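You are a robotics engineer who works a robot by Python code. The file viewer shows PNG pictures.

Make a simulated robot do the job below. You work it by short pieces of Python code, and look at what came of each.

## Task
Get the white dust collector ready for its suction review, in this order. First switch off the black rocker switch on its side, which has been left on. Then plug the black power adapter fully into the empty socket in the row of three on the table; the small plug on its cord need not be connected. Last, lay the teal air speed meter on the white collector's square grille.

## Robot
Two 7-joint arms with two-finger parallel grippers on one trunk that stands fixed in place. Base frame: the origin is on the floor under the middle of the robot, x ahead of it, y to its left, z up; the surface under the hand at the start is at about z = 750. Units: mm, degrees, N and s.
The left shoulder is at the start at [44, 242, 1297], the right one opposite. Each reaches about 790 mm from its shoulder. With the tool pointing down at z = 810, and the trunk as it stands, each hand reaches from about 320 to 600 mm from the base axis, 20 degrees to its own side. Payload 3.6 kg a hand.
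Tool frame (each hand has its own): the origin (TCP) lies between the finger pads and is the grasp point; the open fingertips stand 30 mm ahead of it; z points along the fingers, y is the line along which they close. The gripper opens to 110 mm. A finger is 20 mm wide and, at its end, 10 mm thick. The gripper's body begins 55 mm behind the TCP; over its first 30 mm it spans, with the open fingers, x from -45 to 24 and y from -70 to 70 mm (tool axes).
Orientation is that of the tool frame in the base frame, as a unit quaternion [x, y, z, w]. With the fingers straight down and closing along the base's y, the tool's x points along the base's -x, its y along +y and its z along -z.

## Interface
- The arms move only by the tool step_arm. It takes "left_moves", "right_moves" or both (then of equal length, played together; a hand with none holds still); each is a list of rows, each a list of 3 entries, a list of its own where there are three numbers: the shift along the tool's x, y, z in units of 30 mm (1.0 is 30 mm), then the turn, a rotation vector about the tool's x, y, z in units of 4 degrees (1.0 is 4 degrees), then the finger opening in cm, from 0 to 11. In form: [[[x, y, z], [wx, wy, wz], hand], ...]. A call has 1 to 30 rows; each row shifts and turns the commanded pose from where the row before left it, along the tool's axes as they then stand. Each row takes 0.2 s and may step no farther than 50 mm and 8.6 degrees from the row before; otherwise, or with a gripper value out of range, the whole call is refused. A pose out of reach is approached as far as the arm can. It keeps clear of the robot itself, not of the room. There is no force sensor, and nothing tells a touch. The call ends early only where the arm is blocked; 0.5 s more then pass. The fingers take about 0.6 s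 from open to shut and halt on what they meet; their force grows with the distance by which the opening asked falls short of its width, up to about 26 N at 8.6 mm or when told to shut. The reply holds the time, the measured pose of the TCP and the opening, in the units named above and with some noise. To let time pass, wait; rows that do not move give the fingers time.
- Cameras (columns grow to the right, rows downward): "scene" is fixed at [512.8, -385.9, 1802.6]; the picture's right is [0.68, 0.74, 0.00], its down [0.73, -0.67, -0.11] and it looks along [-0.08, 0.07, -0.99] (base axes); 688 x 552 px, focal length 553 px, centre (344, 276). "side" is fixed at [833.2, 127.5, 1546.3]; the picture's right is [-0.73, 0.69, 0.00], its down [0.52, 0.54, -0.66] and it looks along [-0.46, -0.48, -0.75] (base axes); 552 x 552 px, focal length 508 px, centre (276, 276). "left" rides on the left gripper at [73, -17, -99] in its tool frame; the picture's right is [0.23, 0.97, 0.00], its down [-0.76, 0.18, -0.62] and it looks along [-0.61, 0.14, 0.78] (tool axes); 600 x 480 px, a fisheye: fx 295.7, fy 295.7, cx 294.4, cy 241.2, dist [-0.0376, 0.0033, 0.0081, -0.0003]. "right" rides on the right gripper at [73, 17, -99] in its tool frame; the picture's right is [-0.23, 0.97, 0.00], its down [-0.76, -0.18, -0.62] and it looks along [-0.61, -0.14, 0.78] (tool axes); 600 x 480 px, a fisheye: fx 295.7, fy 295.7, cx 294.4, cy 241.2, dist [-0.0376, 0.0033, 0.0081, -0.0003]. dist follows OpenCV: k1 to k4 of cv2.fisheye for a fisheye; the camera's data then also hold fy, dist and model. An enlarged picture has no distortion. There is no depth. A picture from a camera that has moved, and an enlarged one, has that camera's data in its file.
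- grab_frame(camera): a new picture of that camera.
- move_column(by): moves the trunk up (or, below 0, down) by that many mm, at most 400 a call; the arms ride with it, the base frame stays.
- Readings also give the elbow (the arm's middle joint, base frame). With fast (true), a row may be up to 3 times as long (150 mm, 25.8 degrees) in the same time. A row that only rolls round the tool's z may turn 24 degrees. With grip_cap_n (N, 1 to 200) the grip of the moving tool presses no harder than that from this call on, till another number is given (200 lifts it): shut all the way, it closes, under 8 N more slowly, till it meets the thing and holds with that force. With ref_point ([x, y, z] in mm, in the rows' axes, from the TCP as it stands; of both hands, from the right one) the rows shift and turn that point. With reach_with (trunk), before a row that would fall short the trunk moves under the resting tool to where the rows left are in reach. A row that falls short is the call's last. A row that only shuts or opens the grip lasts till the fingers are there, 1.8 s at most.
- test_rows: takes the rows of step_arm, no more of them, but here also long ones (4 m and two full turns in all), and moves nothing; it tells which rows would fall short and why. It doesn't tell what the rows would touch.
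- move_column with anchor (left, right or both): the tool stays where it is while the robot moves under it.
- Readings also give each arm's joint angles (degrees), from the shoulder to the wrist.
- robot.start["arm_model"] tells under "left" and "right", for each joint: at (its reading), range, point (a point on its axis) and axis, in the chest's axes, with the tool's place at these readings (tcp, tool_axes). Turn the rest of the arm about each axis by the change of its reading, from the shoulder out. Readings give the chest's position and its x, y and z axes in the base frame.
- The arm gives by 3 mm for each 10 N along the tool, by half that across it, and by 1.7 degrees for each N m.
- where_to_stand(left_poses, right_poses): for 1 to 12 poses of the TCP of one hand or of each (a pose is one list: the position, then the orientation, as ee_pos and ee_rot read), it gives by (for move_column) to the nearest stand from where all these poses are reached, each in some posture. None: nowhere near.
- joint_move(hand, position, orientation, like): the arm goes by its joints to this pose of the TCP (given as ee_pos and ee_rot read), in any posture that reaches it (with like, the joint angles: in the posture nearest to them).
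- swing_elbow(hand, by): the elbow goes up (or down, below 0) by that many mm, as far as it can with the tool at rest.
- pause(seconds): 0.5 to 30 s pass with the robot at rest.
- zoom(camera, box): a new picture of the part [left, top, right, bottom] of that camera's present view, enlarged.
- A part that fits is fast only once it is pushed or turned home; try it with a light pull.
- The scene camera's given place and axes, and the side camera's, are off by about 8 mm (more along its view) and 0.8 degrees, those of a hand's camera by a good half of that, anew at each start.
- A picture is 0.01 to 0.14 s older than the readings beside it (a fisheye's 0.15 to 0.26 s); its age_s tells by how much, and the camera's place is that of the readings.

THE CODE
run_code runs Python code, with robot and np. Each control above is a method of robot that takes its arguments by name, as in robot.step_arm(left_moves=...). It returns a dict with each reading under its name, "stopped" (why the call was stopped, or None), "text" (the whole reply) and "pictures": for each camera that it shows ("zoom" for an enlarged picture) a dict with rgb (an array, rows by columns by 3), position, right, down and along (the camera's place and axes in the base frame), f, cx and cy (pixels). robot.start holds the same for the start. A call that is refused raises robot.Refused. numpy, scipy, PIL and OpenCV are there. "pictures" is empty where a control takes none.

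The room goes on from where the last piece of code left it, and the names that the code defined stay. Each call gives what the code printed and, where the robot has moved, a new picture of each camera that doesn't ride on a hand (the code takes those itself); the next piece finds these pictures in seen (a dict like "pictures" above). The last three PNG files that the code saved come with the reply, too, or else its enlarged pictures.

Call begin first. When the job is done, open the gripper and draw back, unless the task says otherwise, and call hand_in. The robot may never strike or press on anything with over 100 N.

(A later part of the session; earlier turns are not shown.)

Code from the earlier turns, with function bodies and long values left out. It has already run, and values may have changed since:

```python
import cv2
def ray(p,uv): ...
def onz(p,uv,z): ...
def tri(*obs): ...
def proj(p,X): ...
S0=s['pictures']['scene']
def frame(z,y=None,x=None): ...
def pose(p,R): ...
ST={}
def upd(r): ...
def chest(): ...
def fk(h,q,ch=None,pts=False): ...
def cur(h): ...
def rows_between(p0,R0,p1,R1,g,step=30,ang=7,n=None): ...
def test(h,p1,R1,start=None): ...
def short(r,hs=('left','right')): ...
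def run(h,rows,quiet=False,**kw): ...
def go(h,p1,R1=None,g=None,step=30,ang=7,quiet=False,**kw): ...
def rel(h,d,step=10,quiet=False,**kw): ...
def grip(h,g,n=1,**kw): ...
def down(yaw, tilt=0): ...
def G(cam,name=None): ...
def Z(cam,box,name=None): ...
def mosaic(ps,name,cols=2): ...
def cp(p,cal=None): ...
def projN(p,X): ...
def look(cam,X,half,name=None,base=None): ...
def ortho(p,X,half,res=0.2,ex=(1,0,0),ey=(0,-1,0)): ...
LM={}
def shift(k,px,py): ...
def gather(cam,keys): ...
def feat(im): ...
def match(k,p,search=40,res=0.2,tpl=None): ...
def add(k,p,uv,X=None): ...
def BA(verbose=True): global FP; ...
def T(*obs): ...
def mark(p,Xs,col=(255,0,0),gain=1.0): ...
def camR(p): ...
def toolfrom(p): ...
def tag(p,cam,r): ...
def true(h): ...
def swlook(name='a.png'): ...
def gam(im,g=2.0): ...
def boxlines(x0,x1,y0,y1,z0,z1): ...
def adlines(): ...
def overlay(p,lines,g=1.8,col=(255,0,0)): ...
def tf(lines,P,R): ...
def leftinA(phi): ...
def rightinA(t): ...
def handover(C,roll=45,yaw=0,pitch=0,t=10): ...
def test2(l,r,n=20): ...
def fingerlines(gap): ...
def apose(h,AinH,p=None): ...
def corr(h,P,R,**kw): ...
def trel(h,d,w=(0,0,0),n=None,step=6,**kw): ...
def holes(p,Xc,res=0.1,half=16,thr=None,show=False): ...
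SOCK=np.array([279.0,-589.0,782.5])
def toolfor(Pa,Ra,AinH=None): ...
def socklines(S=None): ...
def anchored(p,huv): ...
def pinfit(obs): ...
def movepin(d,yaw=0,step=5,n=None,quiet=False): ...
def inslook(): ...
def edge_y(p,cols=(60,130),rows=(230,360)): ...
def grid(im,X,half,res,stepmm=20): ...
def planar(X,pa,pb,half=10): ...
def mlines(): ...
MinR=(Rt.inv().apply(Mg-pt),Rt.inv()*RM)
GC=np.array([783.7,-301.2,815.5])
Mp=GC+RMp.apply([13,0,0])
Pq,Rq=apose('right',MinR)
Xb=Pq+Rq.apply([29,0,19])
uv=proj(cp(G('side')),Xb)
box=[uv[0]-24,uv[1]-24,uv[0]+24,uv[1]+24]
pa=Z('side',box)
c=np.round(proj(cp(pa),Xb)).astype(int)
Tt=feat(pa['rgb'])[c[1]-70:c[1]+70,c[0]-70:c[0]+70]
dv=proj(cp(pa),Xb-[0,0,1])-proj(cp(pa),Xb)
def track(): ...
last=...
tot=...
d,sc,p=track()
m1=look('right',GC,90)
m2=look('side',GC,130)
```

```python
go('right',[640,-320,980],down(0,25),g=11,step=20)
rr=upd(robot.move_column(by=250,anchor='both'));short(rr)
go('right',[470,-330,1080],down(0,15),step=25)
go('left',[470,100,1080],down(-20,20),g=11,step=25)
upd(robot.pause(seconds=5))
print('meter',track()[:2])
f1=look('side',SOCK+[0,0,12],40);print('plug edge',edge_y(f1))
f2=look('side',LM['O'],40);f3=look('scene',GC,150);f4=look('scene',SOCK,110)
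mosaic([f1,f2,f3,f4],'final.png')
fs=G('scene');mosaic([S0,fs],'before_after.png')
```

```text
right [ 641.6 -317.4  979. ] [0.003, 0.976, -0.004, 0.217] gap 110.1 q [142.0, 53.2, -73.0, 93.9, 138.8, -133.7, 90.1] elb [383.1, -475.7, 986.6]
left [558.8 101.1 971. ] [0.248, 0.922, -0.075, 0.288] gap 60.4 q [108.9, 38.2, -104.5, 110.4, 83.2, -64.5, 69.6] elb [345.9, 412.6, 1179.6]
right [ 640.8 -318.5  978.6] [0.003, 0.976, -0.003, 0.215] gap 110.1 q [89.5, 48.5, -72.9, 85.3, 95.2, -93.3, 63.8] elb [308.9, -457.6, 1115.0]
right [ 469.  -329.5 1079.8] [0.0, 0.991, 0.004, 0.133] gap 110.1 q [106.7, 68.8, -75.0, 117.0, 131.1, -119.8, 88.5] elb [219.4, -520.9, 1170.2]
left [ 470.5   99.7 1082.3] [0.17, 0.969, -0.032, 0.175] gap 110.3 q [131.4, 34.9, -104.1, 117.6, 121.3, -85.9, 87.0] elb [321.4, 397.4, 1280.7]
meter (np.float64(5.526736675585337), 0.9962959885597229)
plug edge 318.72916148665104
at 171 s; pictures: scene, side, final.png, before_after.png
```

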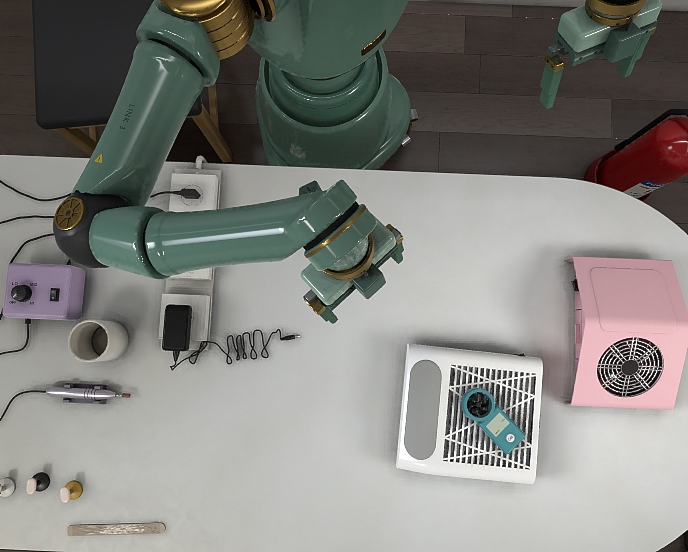

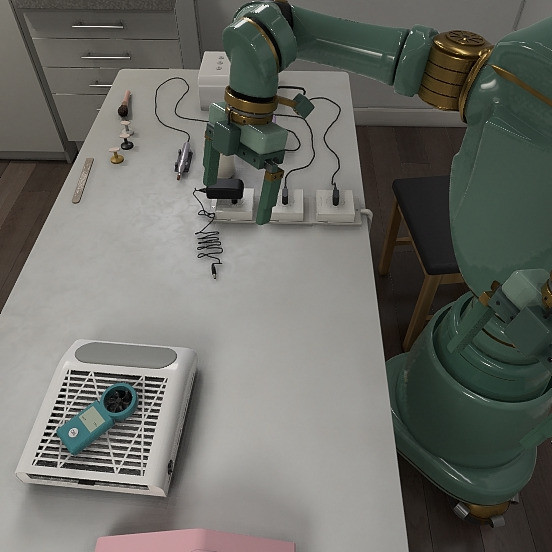

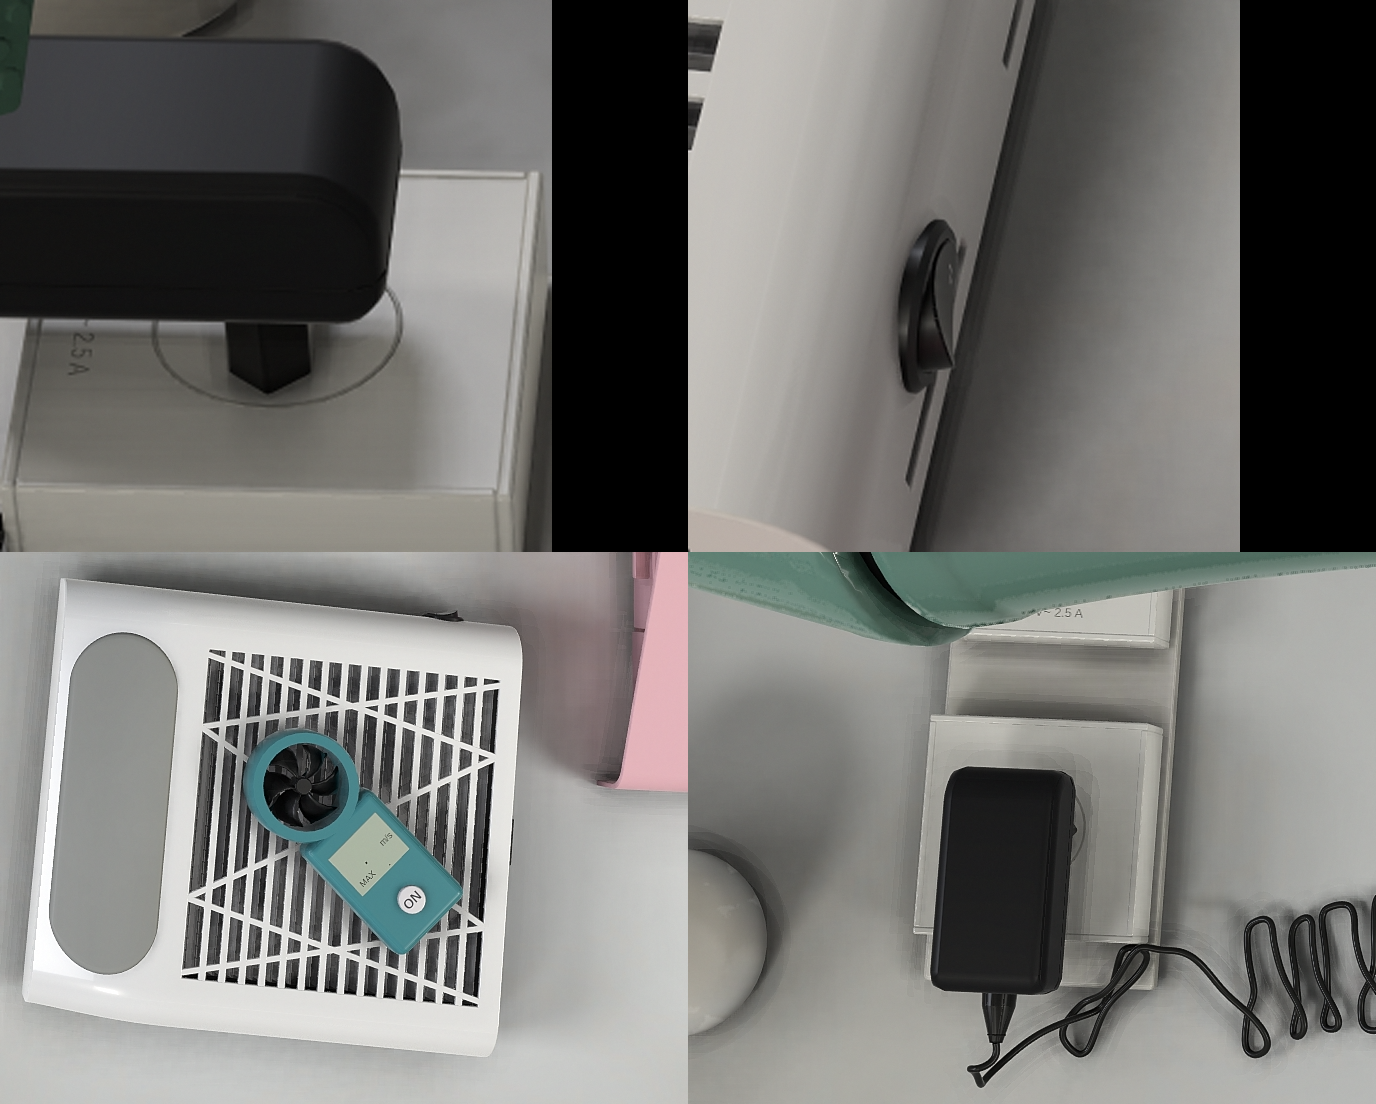

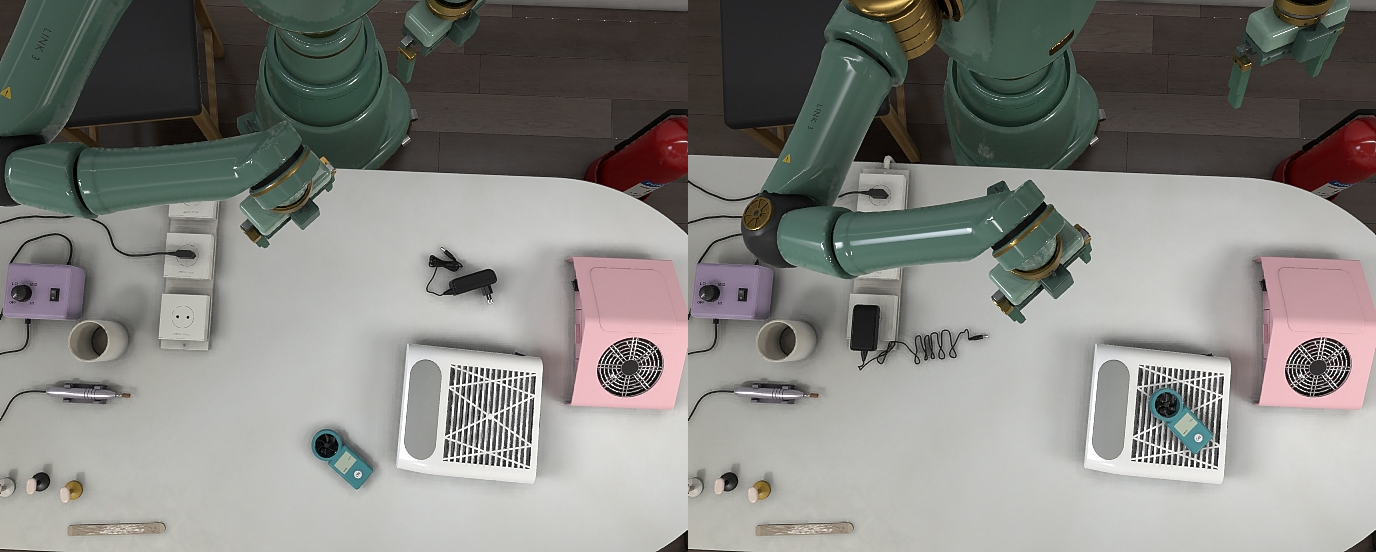

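Request:
hand_in()

```text
Handed in.
```

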